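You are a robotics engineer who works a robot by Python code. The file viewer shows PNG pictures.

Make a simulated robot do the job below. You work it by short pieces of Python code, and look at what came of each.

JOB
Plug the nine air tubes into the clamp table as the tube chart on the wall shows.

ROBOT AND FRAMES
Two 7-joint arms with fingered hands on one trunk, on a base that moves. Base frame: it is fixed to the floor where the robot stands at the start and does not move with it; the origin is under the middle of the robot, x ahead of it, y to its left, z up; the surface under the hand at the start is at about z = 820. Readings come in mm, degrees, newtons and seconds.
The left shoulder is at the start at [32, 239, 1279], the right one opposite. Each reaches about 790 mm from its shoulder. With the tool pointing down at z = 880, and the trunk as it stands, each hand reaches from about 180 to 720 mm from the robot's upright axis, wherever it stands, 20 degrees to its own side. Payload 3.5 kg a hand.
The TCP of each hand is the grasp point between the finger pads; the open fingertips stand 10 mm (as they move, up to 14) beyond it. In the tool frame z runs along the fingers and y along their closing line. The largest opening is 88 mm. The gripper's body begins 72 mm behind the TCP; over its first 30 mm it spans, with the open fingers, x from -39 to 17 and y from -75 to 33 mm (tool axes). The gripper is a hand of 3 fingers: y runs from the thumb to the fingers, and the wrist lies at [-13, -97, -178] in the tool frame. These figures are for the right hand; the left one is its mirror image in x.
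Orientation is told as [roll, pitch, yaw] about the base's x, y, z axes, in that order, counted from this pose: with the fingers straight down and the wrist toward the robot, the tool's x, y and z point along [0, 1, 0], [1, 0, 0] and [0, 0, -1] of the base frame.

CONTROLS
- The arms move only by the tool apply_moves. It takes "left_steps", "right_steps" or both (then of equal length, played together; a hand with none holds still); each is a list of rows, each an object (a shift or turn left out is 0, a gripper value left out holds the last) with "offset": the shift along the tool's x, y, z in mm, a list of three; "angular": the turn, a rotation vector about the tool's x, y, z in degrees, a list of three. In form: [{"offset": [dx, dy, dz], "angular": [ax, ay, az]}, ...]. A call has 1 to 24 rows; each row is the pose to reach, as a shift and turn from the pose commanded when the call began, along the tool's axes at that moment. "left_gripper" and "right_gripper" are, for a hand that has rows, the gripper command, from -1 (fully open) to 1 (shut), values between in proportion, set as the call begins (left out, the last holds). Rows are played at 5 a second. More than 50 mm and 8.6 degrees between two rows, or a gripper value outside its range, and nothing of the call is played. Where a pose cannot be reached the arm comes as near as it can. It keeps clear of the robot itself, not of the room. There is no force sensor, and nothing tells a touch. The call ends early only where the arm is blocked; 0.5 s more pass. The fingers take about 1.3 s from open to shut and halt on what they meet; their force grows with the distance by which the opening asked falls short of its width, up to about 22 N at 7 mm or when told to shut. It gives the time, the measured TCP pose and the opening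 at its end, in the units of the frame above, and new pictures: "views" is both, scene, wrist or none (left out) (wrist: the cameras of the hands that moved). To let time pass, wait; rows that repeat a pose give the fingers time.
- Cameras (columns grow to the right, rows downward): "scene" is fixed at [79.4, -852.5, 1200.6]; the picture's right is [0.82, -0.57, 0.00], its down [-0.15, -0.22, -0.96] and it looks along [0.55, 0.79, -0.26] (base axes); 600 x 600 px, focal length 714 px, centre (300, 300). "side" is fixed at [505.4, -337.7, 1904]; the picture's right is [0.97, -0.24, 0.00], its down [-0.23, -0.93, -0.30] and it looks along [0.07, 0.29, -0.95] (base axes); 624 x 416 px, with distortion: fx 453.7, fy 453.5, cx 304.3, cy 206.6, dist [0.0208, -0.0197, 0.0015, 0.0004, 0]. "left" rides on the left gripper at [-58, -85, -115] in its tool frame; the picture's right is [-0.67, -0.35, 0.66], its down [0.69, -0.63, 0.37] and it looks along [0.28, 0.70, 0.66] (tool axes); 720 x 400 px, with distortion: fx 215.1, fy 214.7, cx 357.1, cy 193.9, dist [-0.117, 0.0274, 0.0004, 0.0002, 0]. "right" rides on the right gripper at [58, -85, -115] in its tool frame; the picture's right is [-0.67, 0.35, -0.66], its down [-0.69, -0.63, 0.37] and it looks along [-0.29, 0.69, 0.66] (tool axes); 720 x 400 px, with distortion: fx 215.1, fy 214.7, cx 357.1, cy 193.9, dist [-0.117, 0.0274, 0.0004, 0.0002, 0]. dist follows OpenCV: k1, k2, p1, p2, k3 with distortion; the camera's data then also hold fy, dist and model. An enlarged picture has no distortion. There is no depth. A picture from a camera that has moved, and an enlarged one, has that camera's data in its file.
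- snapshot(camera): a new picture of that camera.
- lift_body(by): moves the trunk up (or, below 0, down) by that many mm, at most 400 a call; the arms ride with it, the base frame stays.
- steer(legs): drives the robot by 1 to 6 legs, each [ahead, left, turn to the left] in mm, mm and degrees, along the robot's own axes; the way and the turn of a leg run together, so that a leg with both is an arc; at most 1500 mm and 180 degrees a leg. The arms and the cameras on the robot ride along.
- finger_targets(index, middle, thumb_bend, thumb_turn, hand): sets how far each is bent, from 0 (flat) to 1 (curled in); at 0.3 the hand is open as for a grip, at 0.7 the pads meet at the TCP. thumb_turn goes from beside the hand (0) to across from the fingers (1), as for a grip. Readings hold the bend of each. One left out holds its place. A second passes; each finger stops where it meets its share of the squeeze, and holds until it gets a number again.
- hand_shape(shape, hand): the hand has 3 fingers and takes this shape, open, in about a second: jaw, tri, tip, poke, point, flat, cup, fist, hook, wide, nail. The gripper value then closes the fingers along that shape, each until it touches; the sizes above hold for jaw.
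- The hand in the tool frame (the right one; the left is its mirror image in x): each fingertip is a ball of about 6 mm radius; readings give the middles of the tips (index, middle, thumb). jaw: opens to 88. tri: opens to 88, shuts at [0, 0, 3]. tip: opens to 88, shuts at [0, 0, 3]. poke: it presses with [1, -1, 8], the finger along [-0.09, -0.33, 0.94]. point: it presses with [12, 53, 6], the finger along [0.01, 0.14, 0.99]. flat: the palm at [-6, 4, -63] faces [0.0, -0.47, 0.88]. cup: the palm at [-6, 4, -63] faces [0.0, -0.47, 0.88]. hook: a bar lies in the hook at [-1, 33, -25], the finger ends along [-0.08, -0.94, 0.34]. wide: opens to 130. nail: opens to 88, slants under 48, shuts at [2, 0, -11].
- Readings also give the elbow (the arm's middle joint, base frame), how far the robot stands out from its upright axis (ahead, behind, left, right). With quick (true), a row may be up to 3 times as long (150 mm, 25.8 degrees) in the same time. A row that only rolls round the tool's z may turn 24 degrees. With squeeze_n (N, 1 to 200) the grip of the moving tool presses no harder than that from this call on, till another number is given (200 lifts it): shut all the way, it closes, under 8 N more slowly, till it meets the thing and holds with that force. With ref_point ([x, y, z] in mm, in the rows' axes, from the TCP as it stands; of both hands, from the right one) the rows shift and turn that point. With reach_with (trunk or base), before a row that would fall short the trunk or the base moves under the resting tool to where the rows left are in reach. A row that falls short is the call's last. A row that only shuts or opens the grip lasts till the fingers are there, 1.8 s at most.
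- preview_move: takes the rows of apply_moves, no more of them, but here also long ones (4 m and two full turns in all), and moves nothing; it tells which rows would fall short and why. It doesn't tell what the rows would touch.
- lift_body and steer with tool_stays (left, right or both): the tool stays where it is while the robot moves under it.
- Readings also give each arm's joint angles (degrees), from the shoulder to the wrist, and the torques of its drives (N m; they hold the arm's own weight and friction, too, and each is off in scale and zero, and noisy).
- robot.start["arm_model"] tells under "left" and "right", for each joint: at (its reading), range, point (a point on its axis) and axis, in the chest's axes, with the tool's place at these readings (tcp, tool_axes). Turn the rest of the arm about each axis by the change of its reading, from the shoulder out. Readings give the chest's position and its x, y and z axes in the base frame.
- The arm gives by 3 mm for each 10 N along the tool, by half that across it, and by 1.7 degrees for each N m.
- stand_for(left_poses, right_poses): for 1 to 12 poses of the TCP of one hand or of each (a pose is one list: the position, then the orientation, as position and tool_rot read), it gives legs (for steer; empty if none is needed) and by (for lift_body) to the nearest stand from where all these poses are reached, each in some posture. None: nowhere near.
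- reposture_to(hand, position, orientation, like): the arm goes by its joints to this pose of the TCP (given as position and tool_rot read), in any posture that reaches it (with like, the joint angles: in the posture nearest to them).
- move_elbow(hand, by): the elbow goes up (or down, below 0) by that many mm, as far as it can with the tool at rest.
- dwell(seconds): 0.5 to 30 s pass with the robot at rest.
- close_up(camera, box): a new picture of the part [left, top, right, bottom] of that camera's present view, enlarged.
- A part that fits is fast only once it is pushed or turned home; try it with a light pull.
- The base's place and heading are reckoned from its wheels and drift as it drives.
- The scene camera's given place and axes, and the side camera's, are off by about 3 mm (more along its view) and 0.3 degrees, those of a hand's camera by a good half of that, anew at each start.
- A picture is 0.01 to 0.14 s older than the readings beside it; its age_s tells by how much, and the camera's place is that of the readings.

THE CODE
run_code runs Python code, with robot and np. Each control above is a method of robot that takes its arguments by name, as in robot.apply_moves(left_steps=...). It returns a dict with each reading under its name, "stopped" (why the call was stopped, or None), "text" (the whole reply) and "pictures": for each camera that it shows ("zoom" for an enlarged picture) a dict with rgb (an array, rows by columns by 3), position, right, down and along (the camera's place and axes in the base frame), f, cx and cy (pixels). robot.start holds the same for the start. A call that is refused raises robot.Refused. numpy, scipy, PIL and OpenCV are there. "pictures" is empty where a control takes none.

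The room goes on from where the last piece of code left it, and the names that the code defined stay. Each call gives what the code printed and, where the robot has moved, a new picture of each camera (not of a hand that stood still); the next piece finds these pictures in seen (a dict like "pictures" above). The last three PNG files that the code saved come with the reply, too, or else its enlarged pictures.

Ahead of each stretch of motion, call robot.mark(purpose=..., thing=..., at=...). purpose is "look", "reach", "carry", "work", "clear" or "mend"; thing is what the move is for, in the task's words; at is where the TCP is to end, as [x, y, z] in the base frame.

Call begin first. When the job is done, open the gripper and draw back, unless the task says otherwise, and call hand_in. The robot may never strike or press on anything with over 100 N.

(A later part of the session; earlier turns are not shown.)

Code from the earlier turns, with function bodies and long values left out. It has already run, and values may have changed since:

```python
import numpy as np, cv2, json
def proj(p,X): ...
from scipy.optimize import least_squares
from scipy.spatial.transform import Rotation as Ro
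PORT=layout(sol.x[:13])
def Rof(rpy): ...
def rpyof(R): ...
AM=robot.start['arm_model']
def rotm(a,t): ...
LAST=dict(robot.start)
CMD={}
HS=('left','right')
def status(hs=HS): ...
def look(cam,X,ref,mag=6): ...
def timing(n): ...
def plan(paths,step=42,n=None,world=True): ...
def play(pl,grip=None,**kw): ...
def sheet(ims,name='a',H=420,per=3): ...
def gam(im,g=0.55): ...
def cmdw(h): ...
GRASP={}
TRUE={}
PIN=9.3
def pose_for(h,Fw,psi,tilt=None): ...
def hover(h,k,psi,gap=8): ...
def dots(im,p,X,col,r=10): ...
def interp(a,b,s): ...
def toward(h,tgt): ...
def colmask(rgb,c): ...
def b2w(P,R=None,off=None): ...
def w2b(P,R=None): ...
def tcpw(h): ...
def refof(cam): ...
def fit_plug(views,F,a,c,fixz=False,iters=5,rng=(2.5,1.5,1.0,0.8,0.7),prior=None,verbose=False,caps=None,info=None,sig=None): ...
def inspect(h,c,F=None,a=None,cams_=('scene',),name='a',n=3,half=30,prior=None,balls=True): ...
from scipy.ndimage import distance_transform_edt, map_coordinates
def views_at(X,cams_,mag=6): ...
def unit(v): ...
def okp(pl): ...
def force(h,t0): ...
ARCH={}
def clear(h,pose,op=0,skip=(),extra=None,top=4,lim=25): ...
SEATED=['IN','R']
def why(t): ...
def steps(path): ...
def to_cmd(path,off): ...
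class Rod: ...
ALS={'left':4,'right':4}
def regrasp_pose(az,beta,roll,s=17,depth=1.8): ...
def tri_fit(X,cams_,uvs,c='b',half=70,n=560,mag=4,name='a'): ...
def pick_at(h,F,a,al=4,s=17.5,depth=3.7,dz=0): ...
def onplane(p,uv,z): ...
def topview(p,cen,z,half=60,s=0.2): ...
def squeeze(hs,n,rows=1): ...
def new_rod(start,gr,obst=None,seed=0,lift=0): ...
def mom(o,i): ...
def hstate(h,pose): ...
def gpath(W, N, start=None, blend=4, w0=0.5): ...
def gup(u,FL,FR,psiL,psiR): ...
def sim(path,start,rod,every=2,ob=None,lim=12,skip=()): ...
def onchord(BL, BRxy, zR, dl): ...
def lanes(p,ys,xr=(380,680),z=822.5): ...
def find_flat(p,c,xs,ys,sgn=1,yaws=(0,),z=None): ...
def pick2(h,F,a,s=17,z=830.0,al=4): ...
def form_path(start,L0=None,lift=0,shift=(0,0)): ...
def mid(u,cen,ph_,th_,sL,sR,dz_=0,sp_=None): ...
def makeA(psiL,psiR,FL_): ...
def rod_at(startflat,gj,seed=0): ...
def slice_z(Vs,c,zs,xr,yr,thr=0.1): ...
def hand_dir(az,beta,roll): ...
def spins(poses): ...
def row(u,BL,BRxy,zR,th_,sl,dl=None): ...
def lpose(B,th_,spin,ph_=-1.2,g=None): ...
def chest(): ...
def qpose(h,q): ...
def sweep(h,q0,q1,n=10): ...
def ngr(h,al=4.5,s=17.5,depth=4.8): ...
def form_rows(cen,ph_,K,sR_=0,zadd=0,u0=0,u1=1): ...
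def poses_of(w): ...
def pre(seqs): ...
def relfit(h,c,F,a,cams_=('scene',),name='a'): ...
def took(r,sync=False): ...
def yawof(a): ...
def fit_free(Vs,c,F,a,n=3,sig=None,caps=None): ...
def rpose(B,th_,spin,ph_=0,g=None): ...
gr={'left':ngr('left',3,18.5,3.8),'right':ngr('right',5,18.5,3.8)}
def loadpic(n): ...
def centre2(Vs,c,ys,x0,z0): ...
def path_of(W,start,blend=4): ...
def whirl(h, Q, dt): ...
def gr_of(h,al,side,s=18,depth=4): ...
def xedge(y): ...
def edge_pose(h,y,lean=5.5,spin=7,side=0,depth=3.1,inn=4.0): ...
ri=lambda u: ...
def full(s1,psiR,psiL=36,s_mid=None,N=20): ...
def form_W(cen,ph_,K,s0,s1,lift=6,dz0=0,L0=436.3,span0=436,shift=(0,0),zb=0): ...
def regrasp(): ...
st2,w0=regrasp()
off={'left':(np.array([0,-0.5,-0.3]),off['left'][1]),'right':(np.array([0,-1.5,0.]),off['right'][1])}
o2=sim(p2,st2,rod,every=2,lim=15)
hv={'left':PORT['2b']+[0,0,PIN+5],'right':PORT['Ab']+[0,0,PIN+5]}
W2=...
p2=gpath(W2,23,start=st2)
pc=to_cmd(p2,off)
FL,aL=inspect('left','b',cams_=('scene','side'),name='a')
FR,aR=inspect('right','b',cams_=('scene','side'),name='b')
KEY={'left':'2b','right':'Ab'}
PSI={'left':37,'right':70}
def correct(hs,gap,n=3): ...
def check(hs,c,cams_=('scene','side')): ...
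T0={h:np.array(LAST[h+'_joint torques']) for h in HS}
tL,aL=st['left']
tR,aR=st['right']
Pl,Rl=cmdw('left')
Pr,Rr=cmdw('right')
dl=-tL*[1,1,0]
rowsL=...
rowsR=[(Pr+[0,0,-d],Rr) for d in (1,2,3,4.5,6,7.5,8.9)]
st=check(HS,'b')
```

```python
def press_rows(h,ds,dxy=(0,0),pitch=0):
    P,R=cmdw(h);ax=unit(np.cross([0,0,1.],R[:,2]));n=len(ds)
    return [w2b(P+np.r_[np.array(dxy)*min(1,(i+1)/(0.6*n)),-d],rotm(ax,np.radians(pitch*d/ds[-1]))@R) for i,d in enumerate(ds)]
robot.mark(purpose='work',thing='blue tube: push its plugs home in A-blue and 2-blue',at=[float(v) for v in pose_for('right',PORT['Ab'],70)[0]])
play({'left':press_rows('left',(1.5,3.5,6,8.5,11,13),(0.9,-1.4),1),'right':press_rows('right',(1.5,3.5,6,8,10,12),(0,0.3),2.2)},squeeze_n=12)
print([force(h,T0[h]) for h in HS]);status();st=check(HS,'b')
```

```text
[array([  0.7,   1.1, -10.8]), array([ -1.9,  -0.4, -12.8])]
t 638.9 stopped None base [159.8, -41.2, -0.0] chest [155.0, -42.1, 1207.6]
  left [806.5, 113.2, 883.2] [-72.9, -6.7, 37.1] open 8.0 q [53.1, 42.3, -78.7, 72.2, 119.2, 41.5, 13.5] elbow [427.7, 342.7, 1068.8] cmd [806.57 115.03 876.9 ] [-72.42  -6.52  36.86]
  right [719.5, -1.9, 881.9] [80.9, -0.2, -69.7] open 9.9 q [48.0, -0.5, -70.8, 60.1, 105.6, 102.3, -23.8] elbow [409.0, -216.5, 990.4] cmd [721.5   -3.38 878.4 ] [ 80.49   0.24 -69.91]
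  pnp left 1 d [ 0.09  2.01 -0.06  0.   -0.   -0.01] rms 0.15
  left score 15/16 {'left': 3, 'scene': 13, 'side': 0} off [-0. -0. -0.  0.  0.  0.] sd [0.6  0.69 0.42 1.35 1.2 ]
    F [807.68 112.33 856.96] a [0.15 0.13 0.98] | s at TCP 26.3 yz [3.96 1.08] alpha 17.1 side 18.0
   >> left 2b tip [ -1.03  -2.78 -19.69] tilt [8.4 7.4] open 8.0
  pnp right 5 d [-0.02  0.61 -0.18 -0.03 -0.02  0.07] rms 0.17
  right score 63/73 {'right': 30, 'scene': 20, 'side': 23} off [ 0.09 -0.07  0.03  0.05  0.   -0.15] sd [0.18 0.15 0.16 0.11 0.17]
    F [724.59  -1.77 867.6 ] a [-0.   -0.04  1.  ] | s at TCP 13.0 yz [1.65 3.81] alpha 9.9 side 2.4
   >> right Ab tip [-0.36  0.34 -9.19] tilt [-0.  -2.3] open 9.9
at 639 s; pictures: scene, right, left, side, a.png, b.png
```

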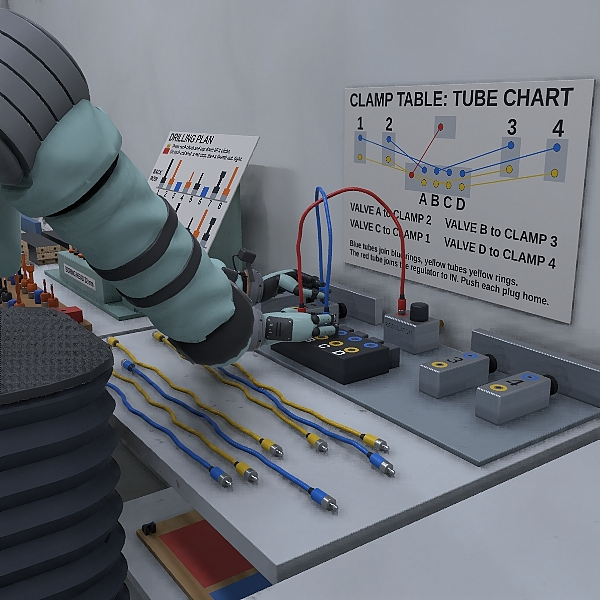

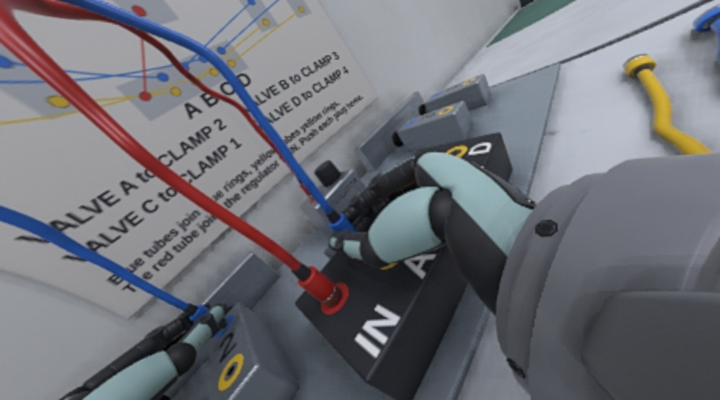

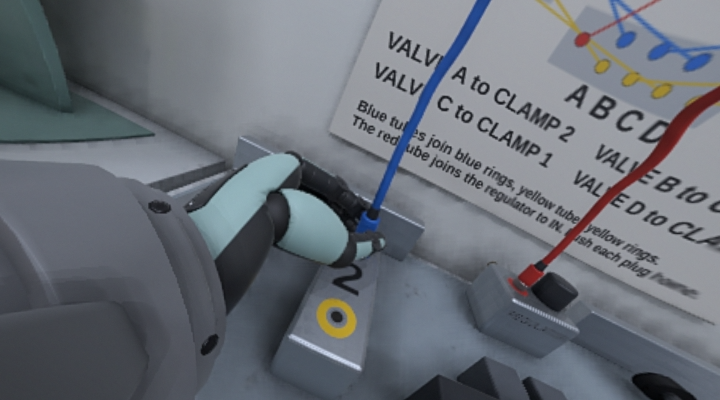

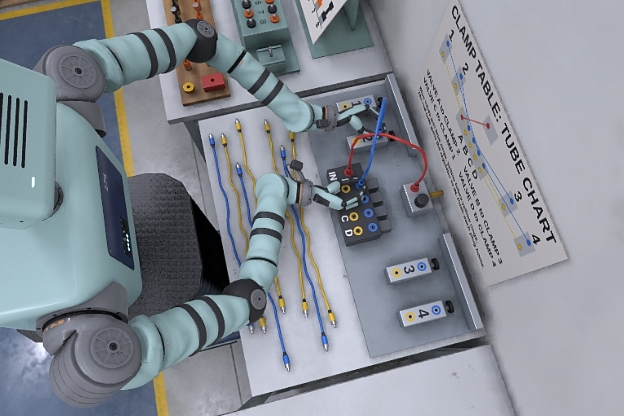

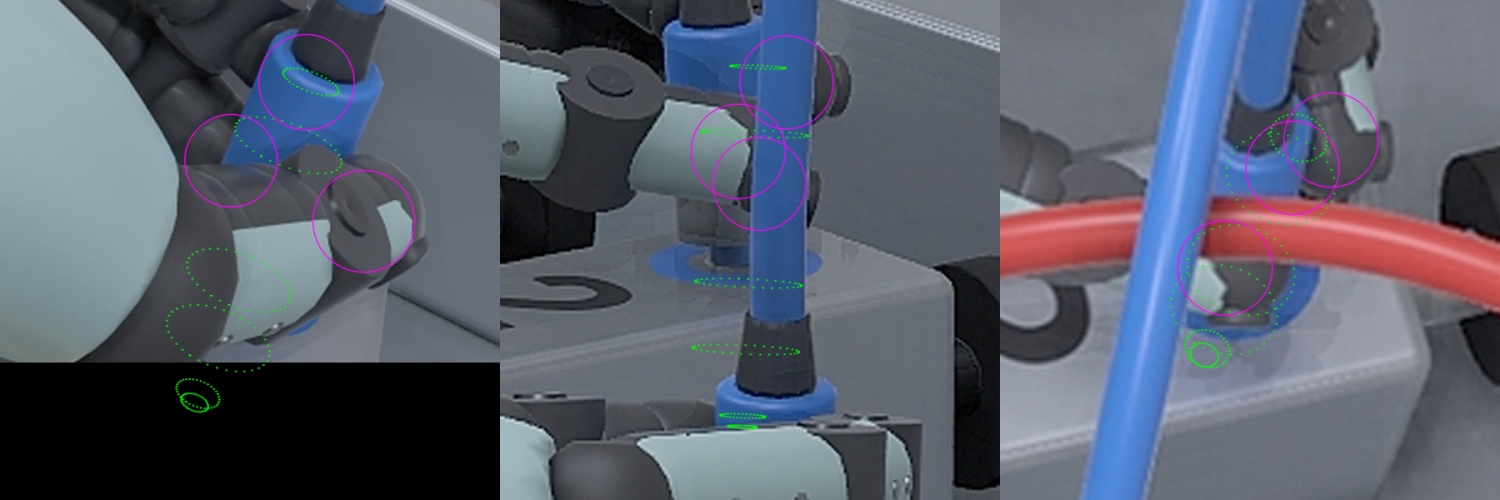

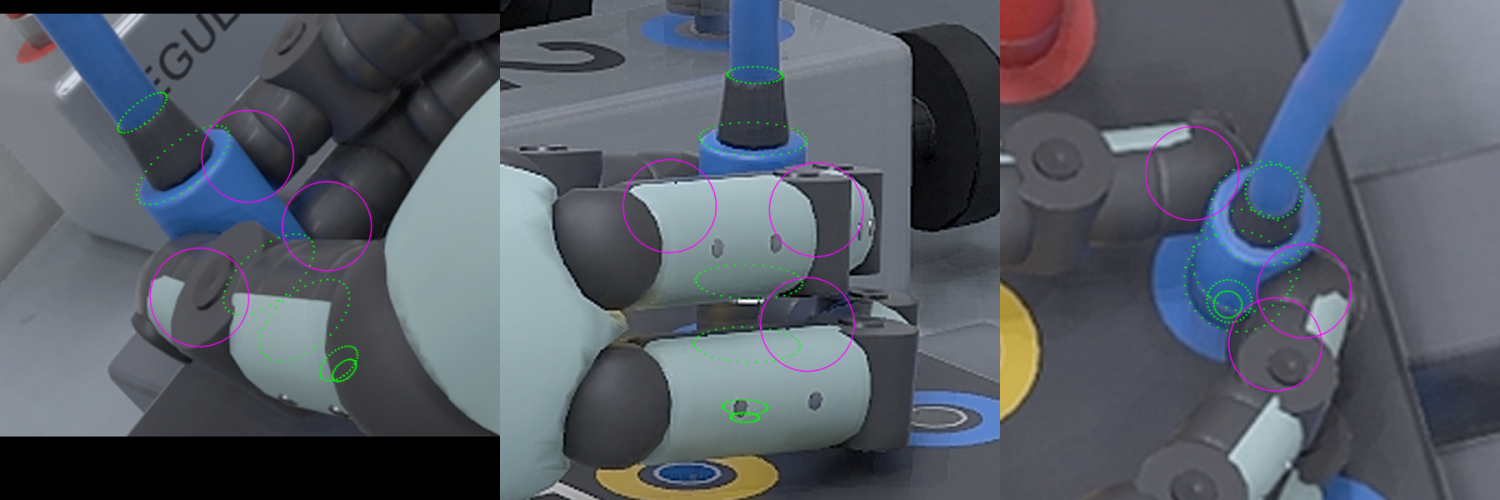

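```python
FL,aL=inspect('left','b',PORT['2b']+[0,0,4],np.array([0,0,1.]),cams_=('scene','side','right'),name='a',n=5);print(FL-PORT['2b'],LAST['left_fingertips'],LAST['left_bend'])
```

```text
pnp left 1 d [-0.46  1.19 -0.5   0.   -0.   -0.01] rms 0.18
  left score 79/97 {'left': 32, 'scene': 20, 'side': 22, 'right': 23} off [-0.08  0.13 -0.05  0.05 -0.05 -0.16  0.05 -0.09] sd [0.22 0.14 0.14 0.09 0.18]
    F [807.43 114.52 870.95] a [-0.04  0.09  1.  ] | s at TCP 12.2 yz [ 0.18 -1.89] alpha 22.3 side 8.1
[0.09 0.61 3.42] [[-4.9, 9.4, 2.2], [8.8, 8.9, 2.6], [-3.2, -9.8, 2.1]] [0.69, 0.68, 0.67, 1.0]
at 639 s; pictures: a.png
```

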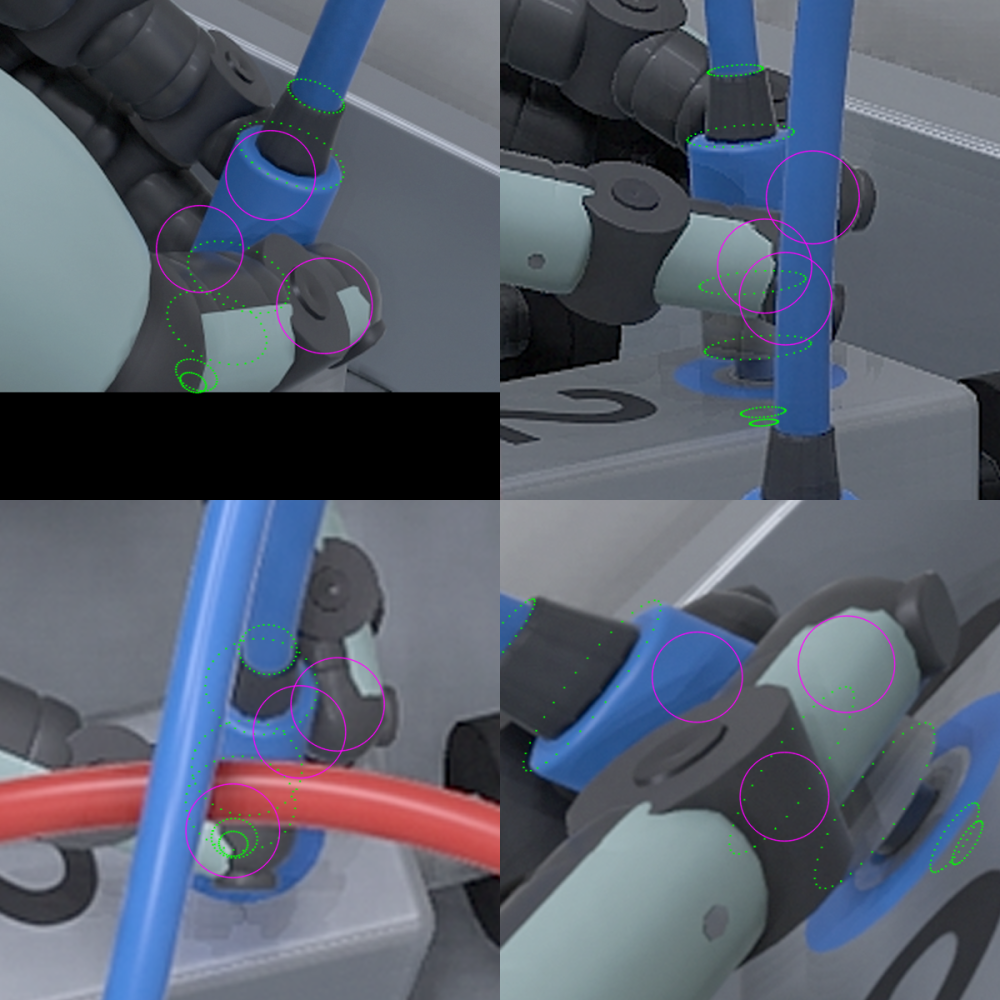

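```python
def upright_grip(h,F,a,psi,al=9,s=17.5,depth=2.9,side=2):
    g0,a0=GRASP[h],ALS[h];GRASP[h]=gr_of(h,al,side,s,depth);ALS[h]=al;p=pose_for(h,F,psi,tilt=a);GRASP[h],ALS[h]=g0,a0;return p
Pl,Rl=cmdw('left');Pr,Rr=cmdw('right');Pm,Rm=tcpw('left');offL=Pm-TRUE['left'][0]+[0,0,-0.5];print(offL)
tg=upright_grip('left',FL,unit([-0.02,0.04,1]),37,al=10);print(tg[0],rpyof(tg[1]),clear('left',tg,op=5))
robot.mark(purpose='mend',thing='left plug of the blue tube in 2-blue: grip it anew',at=[float(v) for v in tg[0]])
play({'left':[w2b(Pl+[0,0,d],Rl) for d in (3,5.5)],'right':[w2b(Pr+[0,0,d],Rr) for d in (2.5,4.5)]})
Pl,Rl=cmdw('left');t2=(tg[0]+offL,tg[1])
play({'left':[w2b(*p) for p in [(Pl,Rl),(Pl+[0,0,0.7],Rl)]+[interp((Pl,Rl),t2,u) for u in (0.25,0.6,0.9,1)]]},grip={'left':0.57})
status(['left']);FL,aL=inspect('left','b',FL,aL,cams_=('scene','side','right'),name='a',n=4);print(FL-PORT['2b'])
```

```text
[ 0.4  -1.17 -0.14]
[805.89 117.94 889.11] [-82.51  -1.53  37.12] [(6.8, 'middle', 'clamp2'), (10.5, 'palm', 'clamp1'), (11.4, 'middle', 'pad2'), (11.7, 'middle', 'clamp1')]
t 642.5 stopped None base [159.8, -41.2, -0.0] chest [156.0, -41.6, 1208.4]
  left [805.1, 119.1, 890.8] [-82.8, -1.5, 37.0] open 18.1 q [49.5, 41.5, -74.4, 70.3, 106.1, 40.9, 31.5] elbow [418.8, 342.9, 1051.7] cmd [805.11 117.79 889.47] [-82.51  -1.53  37.23]
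  pnp left 1 d [-0.28  0.21 -0.33  0.   -0.   -0.  ] rms 0.09
  left score 68/92 {'left': 30, 'scene': 22, 'side': 21, 'right': 19} off [-0.1   0.39  0.03  0.01 -0.06 -0.07 -0.01 -0.04] sd [0.23 0.15 0.14 0.1  0.2 ]
    F [807.16 114.25 870.94] a [-0.05  0.07  1.  ] | s at TCP 19.1 yz [-1.55  2.31] alpha 12.2 side 2.0
[-0.18  0.34  3.41]
at 643 s; pictures: scene, left, side, a.png
```

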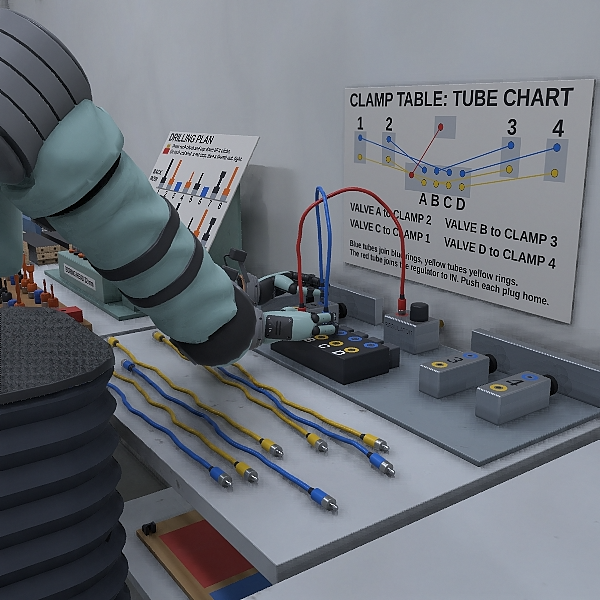

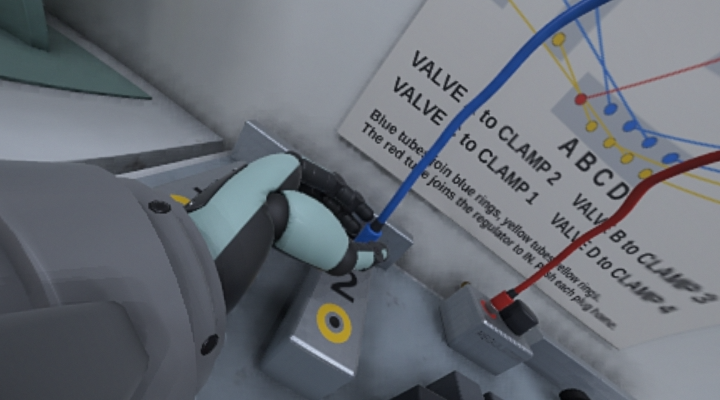

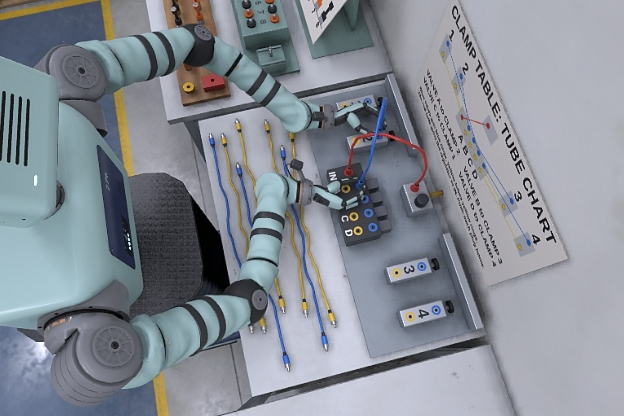

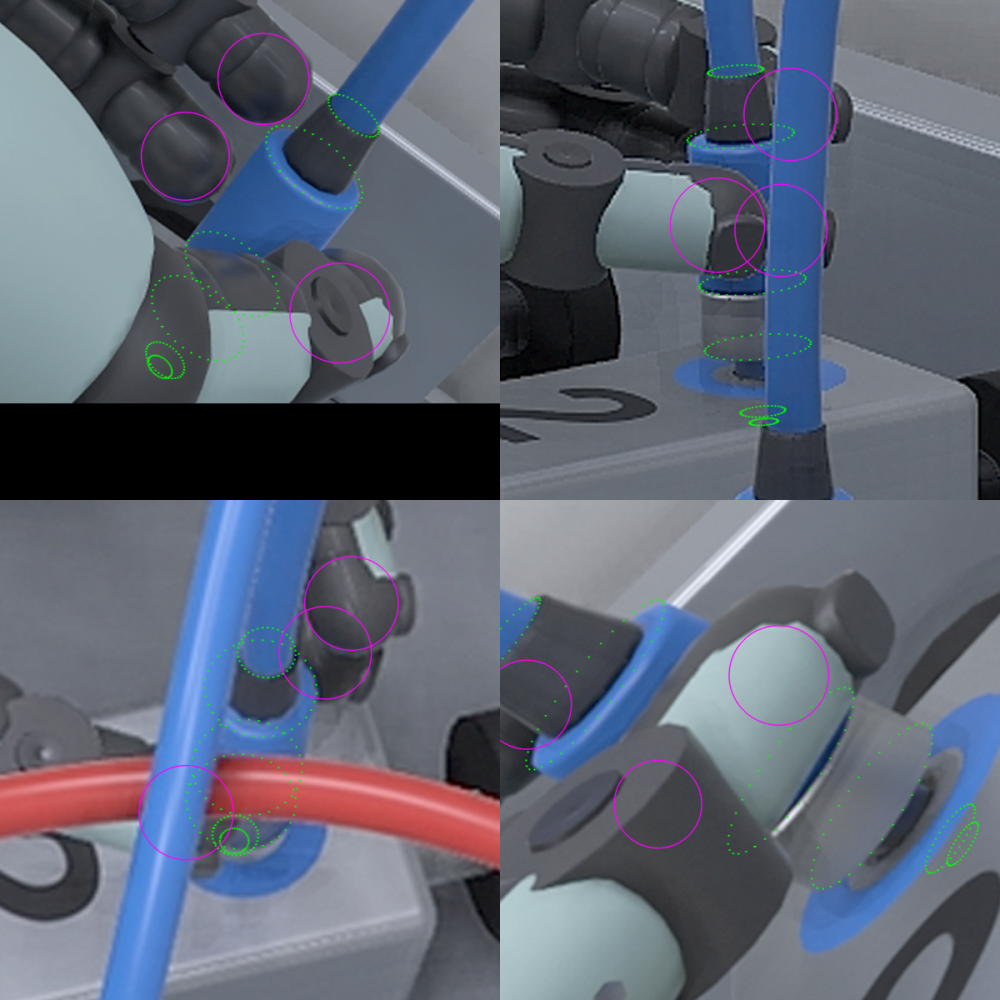

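```python
Pl,Rl=cmdw('left');P1=Pl+Rl@[0.9,-1.0,-0.9]
robot.mark(purpose='work',thing='left plug of the blue tube: push it home in 2-blue',at=[807.,116.,885.])
play({'left':[w2b(P1,Rl)]*2},grip={'left':1},squeeze_n=7);squeeze(['left'],14);T0['left']=np.array(LAST['left_joint torques'])
piv=PORT['2b']+[0,0,-2];rv=np.cross(aL,[0,0,1.]);rows=[]
for u,d in ((0.5,0.3),(1,1),(1.1,3),(1.1,6),(1.1,9),(1.1,11.5),(1.1,13)):
    Q=Ro.from_rotvec(rv*u).as_matrix();rows.append(w2b(piv+Q@(P1-piv)+[0,0,-d],Ro.from_rotvec(rv*u*0.4).as_matrix()@Rl))
play({'left':rows});print(force('left',T0['left']));status(['left'])
FL,aL=inspect('left','b',PORT['2b']+[0,0,0.5],np.array([0,0,1.]),cams_=('scene','side','right'),name='a',n=4);print(FL-PORT['2b'])
```

```text
squeeze 14 left open 7.3 tips [[-5.7, 10.6, 1.7], [9.4, 10.3, 3.8], [0.3, -9.8, 3.5]] pos [802.9, 117.6, 890.3] [('left_bend', [0.66, 0.66, 0.68, 1.0])] time_s: 643.9
[  1.6  -3.5 -15.7]
t 645.6 stopped None base [159.8, -41.2, -0.0] chest [154.5, -41.2, 1209.0]
  left [804.7, 118.1, 882.7] [-80.9, -1.9, 37.1] open 6.2 q [49.6, 40.5, -74.7, 68.6, 107.2, 39.9, 30.0] elbow [421.0, 339.5, 1051.7] cmd [804.87 116.13 875.94] [-80.31  -1.75  37.17]
  pnp left 1 d [ 0.04  0.43 -0.11  0.   -0.   -0.  ] rms 0.08
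  left score 76/91 {'left': 27, 'scene': 23, 'side': 21, 'right': 20} off [ 0.08  0.29  0.02 -0.04 -0.04 -0.06  0.02 -0.  ] sd [0.21 0.15 0.14 0.11 0.17]
    F [807.61 114.62 867.99] a [0.08 0.05 1.  ] | s at TCP 13.8 yz [0.66 3.61] alpha 8.6 side 7.2
[0.27 0.71 0.46]
at 646 s; pictures: scene, left, side, a.png
```

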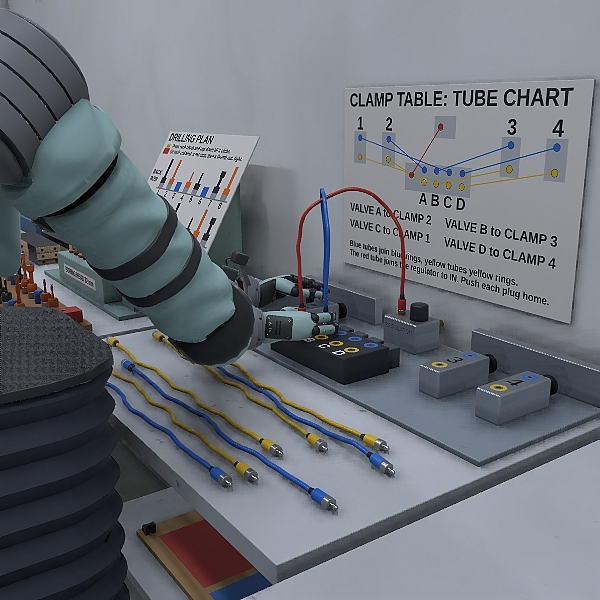

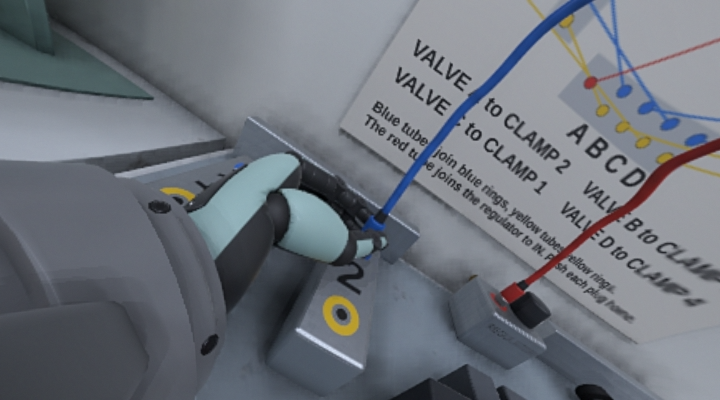

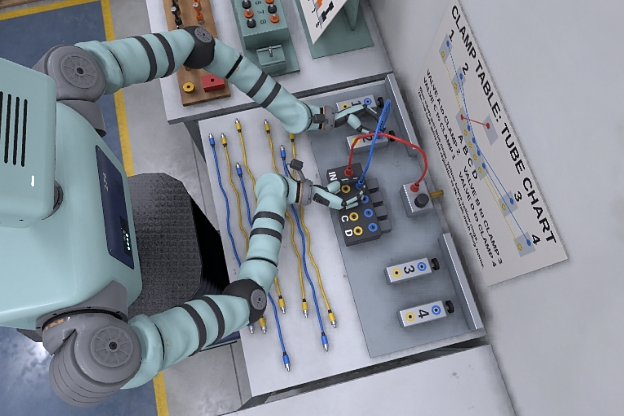

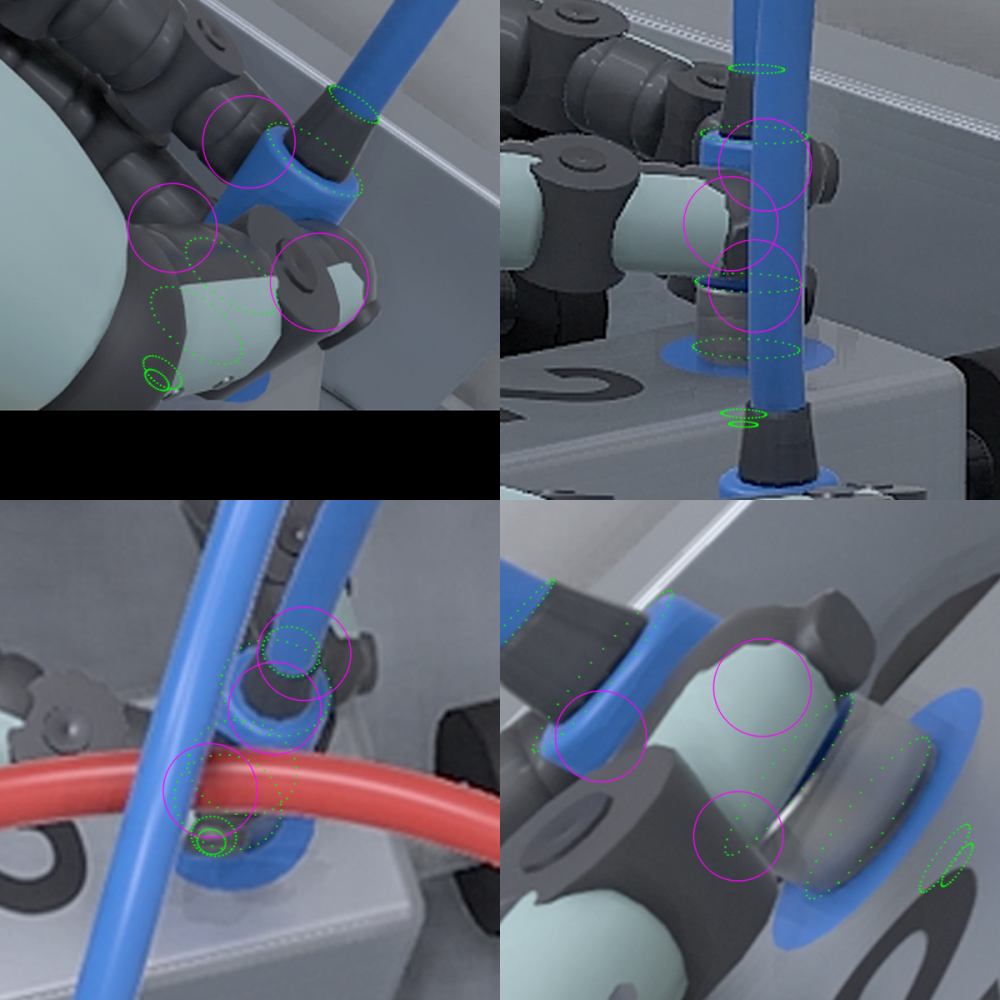

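```python
Pl,Rl=cmdw('left');d=np.array([-0.08,-0.05,0])*20
play({'left':[w2b(Pl+d*0.6+[0,0,-0.5],Rl),w2b(Pl+d*1.1+[0,0,-1.2],Rl)]});print(force('left',T0['left']))
FL,aL=inspect('left','b',PORT['2b'],np.array([0,0,1.]),cams_=('scene','side','right'),name=None,n=3);print(FL-PORT['2b'])
Pl,Rl=cmdw('left');Pr,Rr=cmdw('right');print(Pl,tcpw('left')[0],Pr,tcpw('right')[0])
robot.mark(purpose='work',thing='blue tube: light pull on its plugs in A-blue and 2-blue',at=[float(v) for v in Pr+[0,0,6]])
play({'left':[w2b(Pl-d*0.4*min(1,e/8)+[0,0,e],Rl) for e in (4,8,12,15)],'right':[w2b(Pr+[0,0,e],Rr) for e in (1.5,3,5,6.5)]})
print([force(h,T0[h]) for h in HS])
for h,nm in zip(HS,'ab'): F,a=inspect(h,'b',PORT[KEY[h]],np.array([0,0,1.]),cams_=('scene','side'),name=nm,n=3);print(h,F-PORT[KEY[h]])
```

```text
[  0.1  -3.4 -15.8]
  pnp left 1 d [ 0.11  0.54 -0.07  0.   -0.   -0.01] rms 0.1
  left score 70/91 {'left': 28, 'scene': 21, 'side': 21, 'right': 21} off [ 0.16 -0.21  0.01  0.01 -0.05 -0.1   0.05 -0.02] sd [0.22 0.14 0.15 0.1  0.17]
    F [808.21 114.15 867.77] a [0.01 0.03 1.  ] | s at TCP 13.4 yz [1.61 4.59] alpha 10.3 side 3.5
[0.87 0.24 0.24]
[804.29 114.01 874.24] [804.72 116.56 881.81] [722.45  -4.24 882.4 ] [720.5   -3.38 884.14]
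[array([1. , 0.7, 1.1]), array([ 0.3, -2. ,  5.4])]
  pnp left 1 d [-0.09  0.15 -0.12  0.   -0.   -0.  ] rms 0.05
  left score 44/66 {'left': 28, 'scene': 22, 'side': 16} off [-0.02  0.11  0.12  0.02 -0.08 -0.07] sd [0.23 0.27 0.24 0.14 0.18]
    F [808.61 113.31 867.61] a [-0.06  0.03  1.  ] | s at TCP 21.6 yz [0.11 2.71] alpha 13.0 side -0.5
left [ 1.27 -0.6   0.08]
  pnp right 7 d [-0.11  1.87 -0.33 -0.02 -0.08  0.03] rms 0.39
  right score 49/59 {'right': 30, 'scene': 10, 'side': 19} off [ 0.03 -0.08  0.05  0.09 -0.04 -0.13] sd [0.18 0.15 0.18 0.12 0.17]
    F [725.05  -1.7  867.65] a [-0.01  0.02  1.  ] | s at TCP 18.1 yz [1.07 3.37] alpha 10.0 side -1.2
right [0.1  0.04 0.15]
at 648 s; pictures: scene, right, left, side, a.png, b.png
```

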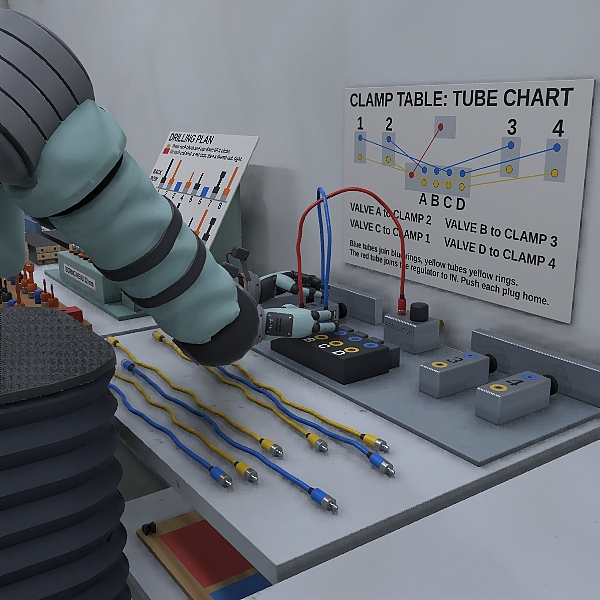

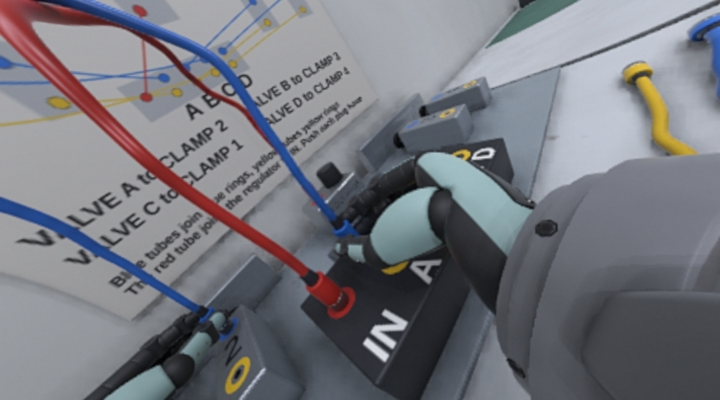

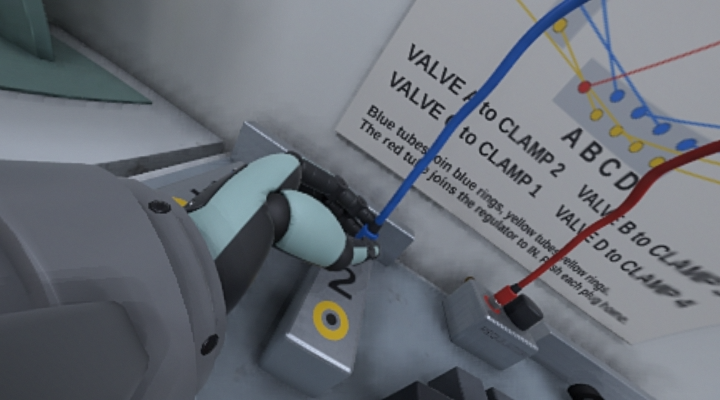

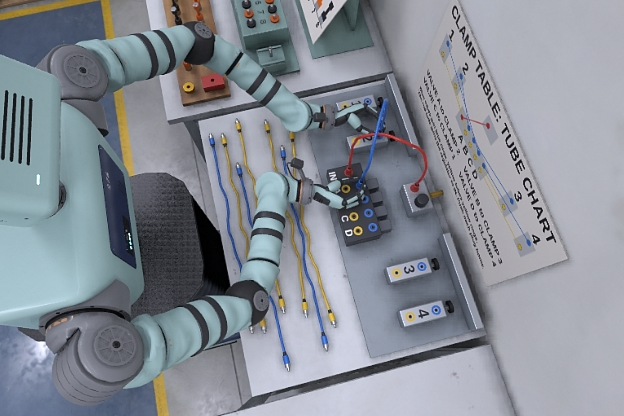

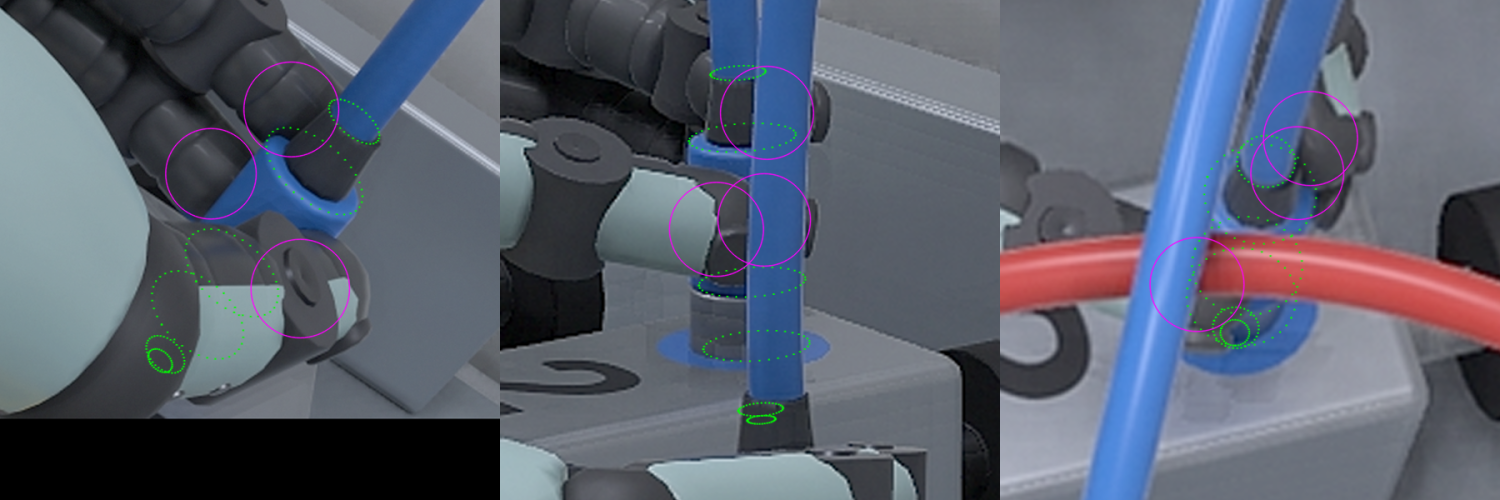

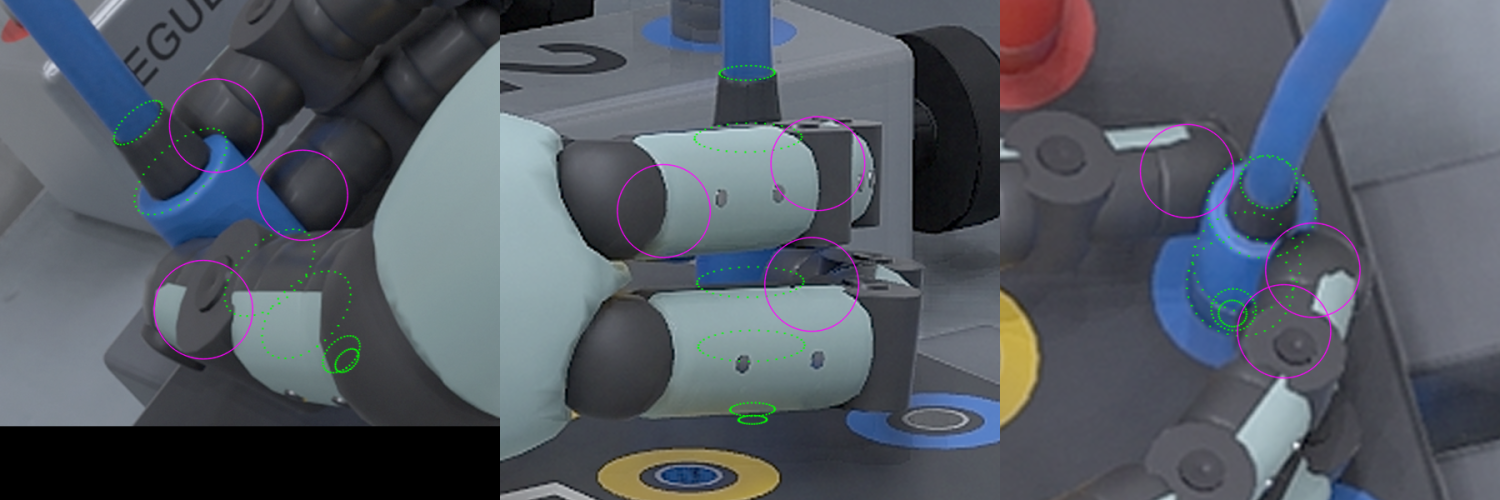

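```python
SEATED+=['Ab','2b']
def trace_arch(c,P0,cams_=('scene','side'),it=3,mag=1.6,name=None):
    # snap a model arch (n x 3) to the colour masks
    cen=P0.mean(0);Vs=views_at(cen,list(cams_),mag);P=P0.copy();n=len(P)
    Ds=[];
    for p in Vs:
        m=cv2.GaussianBlur(colmask(p['rgb'],c),(0,0),0.8)>0.1;Ds.append(distance_transform_edt(~m)-distance_transform_edt(m))
    u=np.linspace(0,1,n);Bm=np.stack([np.sin(np.pi*u)*np.sin(np.pi*k*u) for k in (1,2,3,4)],1)
    def rs(v):
        Q=P0+Bm@v.reshape(4,3);r=[]
        for p,D in zip(Vs,Ds):
            uv=proj(p,Q[1:-1]);r.append((map_coordinates(D,[uv[:,1],uv[:,0]],order=1,mode='nearest')+2)/(p['f']/np.linalg.norm(cen-p['position'])))
        L=np.linalg.norm(np.diff(Q,axis=0),axis=1)
        return np.r_[np.concatenate(r),v/12,(L-L.mean())/2]
    v=least_squares(rs,np.zeros(12),loss='soft_l1',f_scale=2,diff_step=None,x_scale=5).x;Q=P0+Bm@v.reshape(4,3)
    if name:
        ims=[]
        for p in Vs: im=gam(p['rgb'],0.8).copy();dots(im,p,Q,(0,255,0),20);dots(im,p,P0,(255,0,255),10);ims.append(im)
        sheet(ims,name,H=500)
    return Q
ARCH['A2b']=trace_arch('b',o2[-1]['P']-np.sin(np.pi*np.linspace(0,1,25))[:,None]*0-[0,0,14.3],name='a');print(ARCH['A2b'][::3].round(0).tolist())
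print(np.round(AM['left']['range'],0).tolist())
pS=look('side',np.array([560,-330,825.]),refof('side'),4)[1];Vs=views_at(np.array([552,-330,826.]),['scene','side'],6)
F5R,a5R,sc,inf=fit_free(Vs,'b',np.array([550.5,-345.5,825.9]),unit([0.08,1,0]),n=5);print(F5R,a5R,sc)
Vs=views_at(np.array([566,140,826.]),['side'],6);sheet([gam(Vs[0]['rgb'],0.8)],'b',H=400)
```

```text
[[807.0, 114.0, 901.0], [809.0, 117.0, 955.0], [804.0, 117.0, 1012.0], [778.0, 94.0, 1056.0], [752.0, 48.0, 1082.0], [728.0, 10.0, 1050.0], [724.0, -14.0, 1007.0], [724.0, -2.0, 955.0], [725.0, -2.0, 900.0]]
[[-66.0, 170.0], [-23.0, 147.0], [-147.0, 147.0], [2.0, 144.0], [-164.0, 164.0], [-164.0, 164.0], [-172.0, 172.0]]
[ 550.46 -343.63  825.74] [0.03 0.99 0.1 ] 60.99847429442946
at 648 s; pictures: a.png, b.png
```

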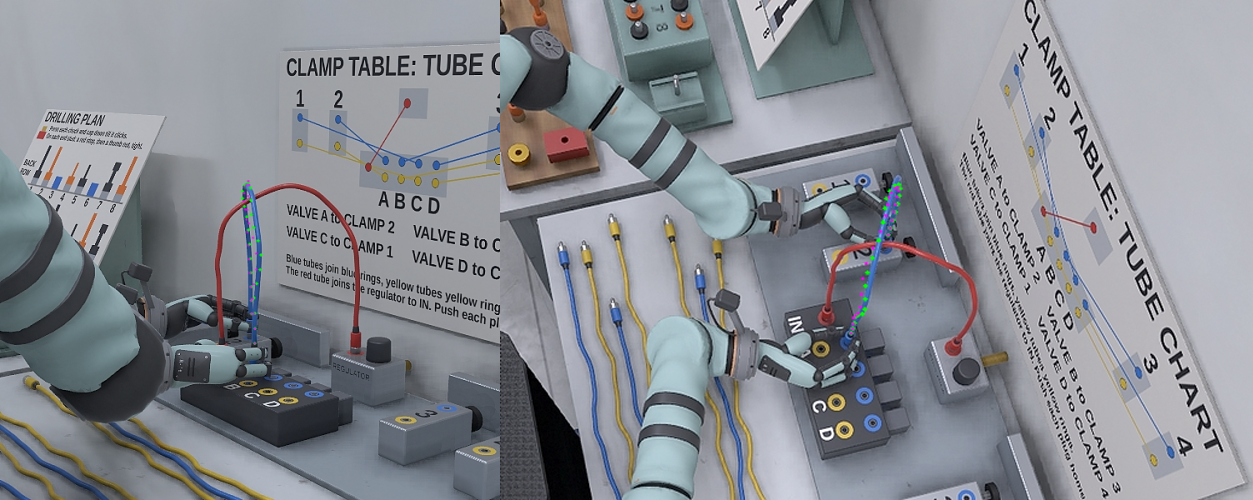

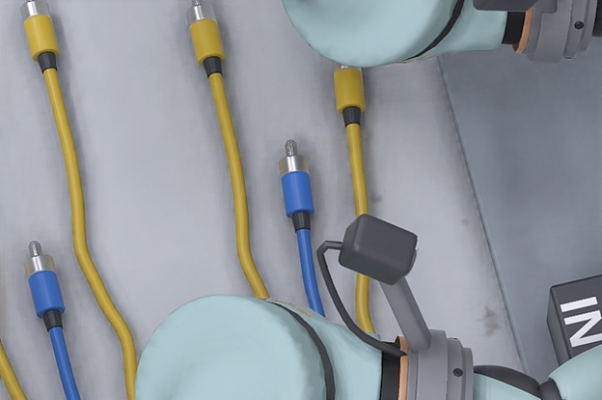

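```python
def flat_plug(p,c,x0,y0,sgn,dx=(-4,0,4),dy=(-4,0,4),yaws=(0,)):
    best=None
    for x in dx:
      for y in dy:
        for yw in yaws:
            a0=sgn*np.array([-np.sin(np.radians(yw)),np.cos(np.radians(yw)),0]);inf={}
            try: F,a=fit_plug([p],np.array([x0+x,y0+y,825.9]),a0,c,fixz=True,info=inf)
            except Exception as e: continue
            sc_=np.exp(-(inf['res']/0.25)**2).sum()
            if best is None or sc_>best[0]: best=(sc_,F,a)
    return best
b=flat_plug(Vs[0],'b',571,157,-1,yaws=(-8,));print(b);F5L,a5L=b[1],b[2]
def tpose(h,P,th,spin,yaw=0):
    # hand pose by TCP, tilt of the plug axis and spin about it
    sg=1 if h=='left' else -1;return np.array(P,float),rotm([0,0,1],np.radians(yaw))@Rof([-sg*th,0,0])@rotm([1,0,0],np.radians(-sg*spin)*-1*-1*-1)
for h in HS: print(h,rpyof(tpose(h,[0,0,0],43,-12)[1]),rpyof(tpose(h,[0,0,0],90,40)[1]))
```

```text
(np.float64(28.353588450537316), array([567.02, 158.88, 825.9 ]), array([-0.11, -0.99, -0.  ]))
left [-43.63  -8.75   8.25] [-90.   0. -40.]
right [43.63  8.75  8.25] [ 90.   0. -40.]
at 648 s; pictures: none, as the robot has not moved
```

```python
def tpose(h,P,th,spin,yaw=0):
    sg=1 if h=='left' else -1;return np.array(P,float),rotm([0,0,1],np.radians(yaw))@Rof([-sg*th,0,0])@rotm([1,0,0],np.radians(-spin))
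def back(h,d,up=0,pose=None):
    P,R=pose or cmdw(h);z=unit(R[:,2]*[1,1,0]);return P-d*z+[0,0,up],R
def chk(pl,op=5,lim=10,every=1,extra=None):
    for h,ps in pl.items():
        out=[(i,clear(h,b2w(*p),op=op,top=1,lim=lim,extra=extra)) for i,p in enumerate(ps) if i%every==0];print(' ',h,[(i,c[0]) for i,c in out if c])
HV={'left':pick2('left',F5L,a5L,s=17.5,z=850,al=2),'right':pick2('right',F5R,unit(a5R*[1,1,0]),s=17.5,z=850,al=2)}
rel0={'left':(cmdw('left')[0]+[0,0,-2.5],cmdw('left')[1]),'right':(cmdw('right')[0]+[0,0,-3],cmdw('right')[1])}
first={h:[w2b(*p) for p in (rel0[h],rel0[h],rel0[h],back(h,5,1,rel0[h]),back(h,16,4,rel0[h]))] for h in HS}
C0=dict(CMD)
for h in HS: CMD[h]=first[h][-1]
pl=plan({'left':[back('left',34,14,rel0['left']),tpose('left',[735,170,935],68,16),tpose('left',[650,160,925],42,-12),tpose('left',[585,145,882],12,-5,-3),HV['left']],
 'right':[back('right',36,12,rel0['right']),tpose('right',[650,-45,922],76,42),tpose('right',[610,-140,935],62,4),tpose('right',[578,-245,912],42,-13),tpose('right',[555,-312,874],12,-5),HV['right']]},step=40)
CMD.update(C0);pl={h:first[h]+pl[h] for h in HS};print(len(pl['left']),steps({h:[CMD[h]]+pl[h] for h in HS}),okp(pl)[1][:200]);chk(pl)
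```

```text
27 {'left': (np.float64(21.3), np.float64(5.4)), 'right': (np.float64(33.7), np.float64(7.1))} right hand would fall short: row 21, 22, 23, 24 (row 21: joint 3, 5 at its end (1 is at the shoulder); short by 11.0 mm and 6.0 degrees; another posture of the arm reaches the last pose; with reach_wi
  left [(0, (0.0, 'middle', 'plug 2b')), (1, (0.0, 'middle', 'plug 2b')), (2, (0.0, 'middle', 'plug 2b')), (3, (0.4, 'index', 'plug 2b')), (4, (7.1, 'index', 'plug 2b'))]
  right [(0, (2.8, 'middle', 'plug Ab')), (1, (2.8, 'middle', 'plug Ab')), (2, (2.8, 'middle', 'plug Ab')), (3, (3.6, 'index', 'plug Ab')), (4, (7.1, 'middle', 'valve'))]
at 648 s; pictures: scene, side
```

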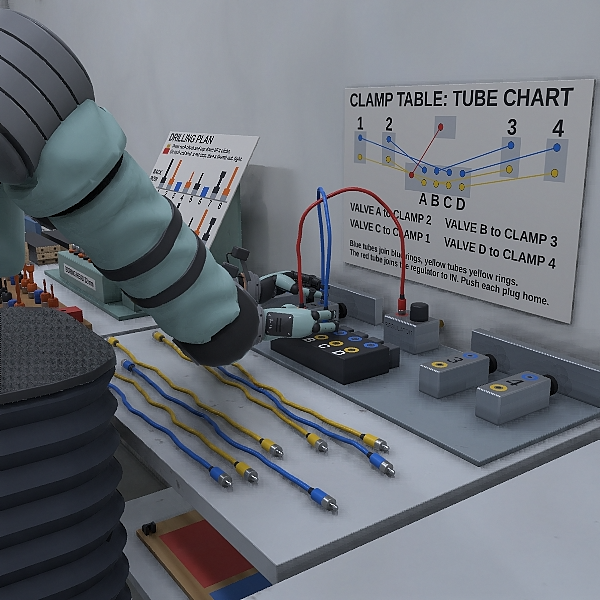

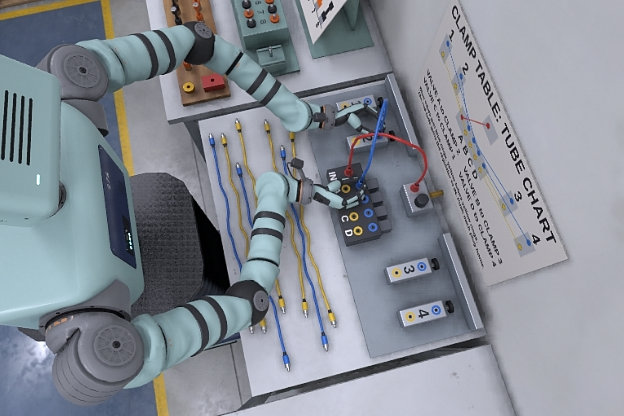

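```python
def retpl(sm,xm,thm=38,zm=905):
    C0=dict(CMD)
    for h in HS: CMD[h]=first[h][-1]
    pl=plan({'left':[back('left',34,14,rel0['left']),tpose('left',[735,170,935],68,16),tpose('left',[650,160,925],42,-12),tpose('left',[585,145,882],12,-5,-3),HV['left']],
     'right':[back('right',36,12,rel0['right']),tpose('right',[655,-50,922],76,40),tpose('right',[(650+xm)/2,-150,930],60,(sm+20)/2-3),tpose('right',[xm,-255,zm],thm,sm),tpose('right',[(xm+552)/2-5,-312,874],12,sm*0.45),HV['right']]},step=42)
    CMD.update(C0);return {h:first[h]+pl[h] for h in HS}
for sm,xm in ((-20,578),(-28,578),(-13,615),(-20,615),(-28,615),(-5,615)):
    pl=retpl(sm,xm);print(sm,xm,len(pl['left']),why(okp(pl)[1]))
```

```text
-20 578 27 ok
-28 578 29 ok
-13 615 26 ok
-20 615 27 ok
-28 615 29 ok
-5 615 25 r22 joint 3,  8.0
at 648 s; pictures: scene, side
```

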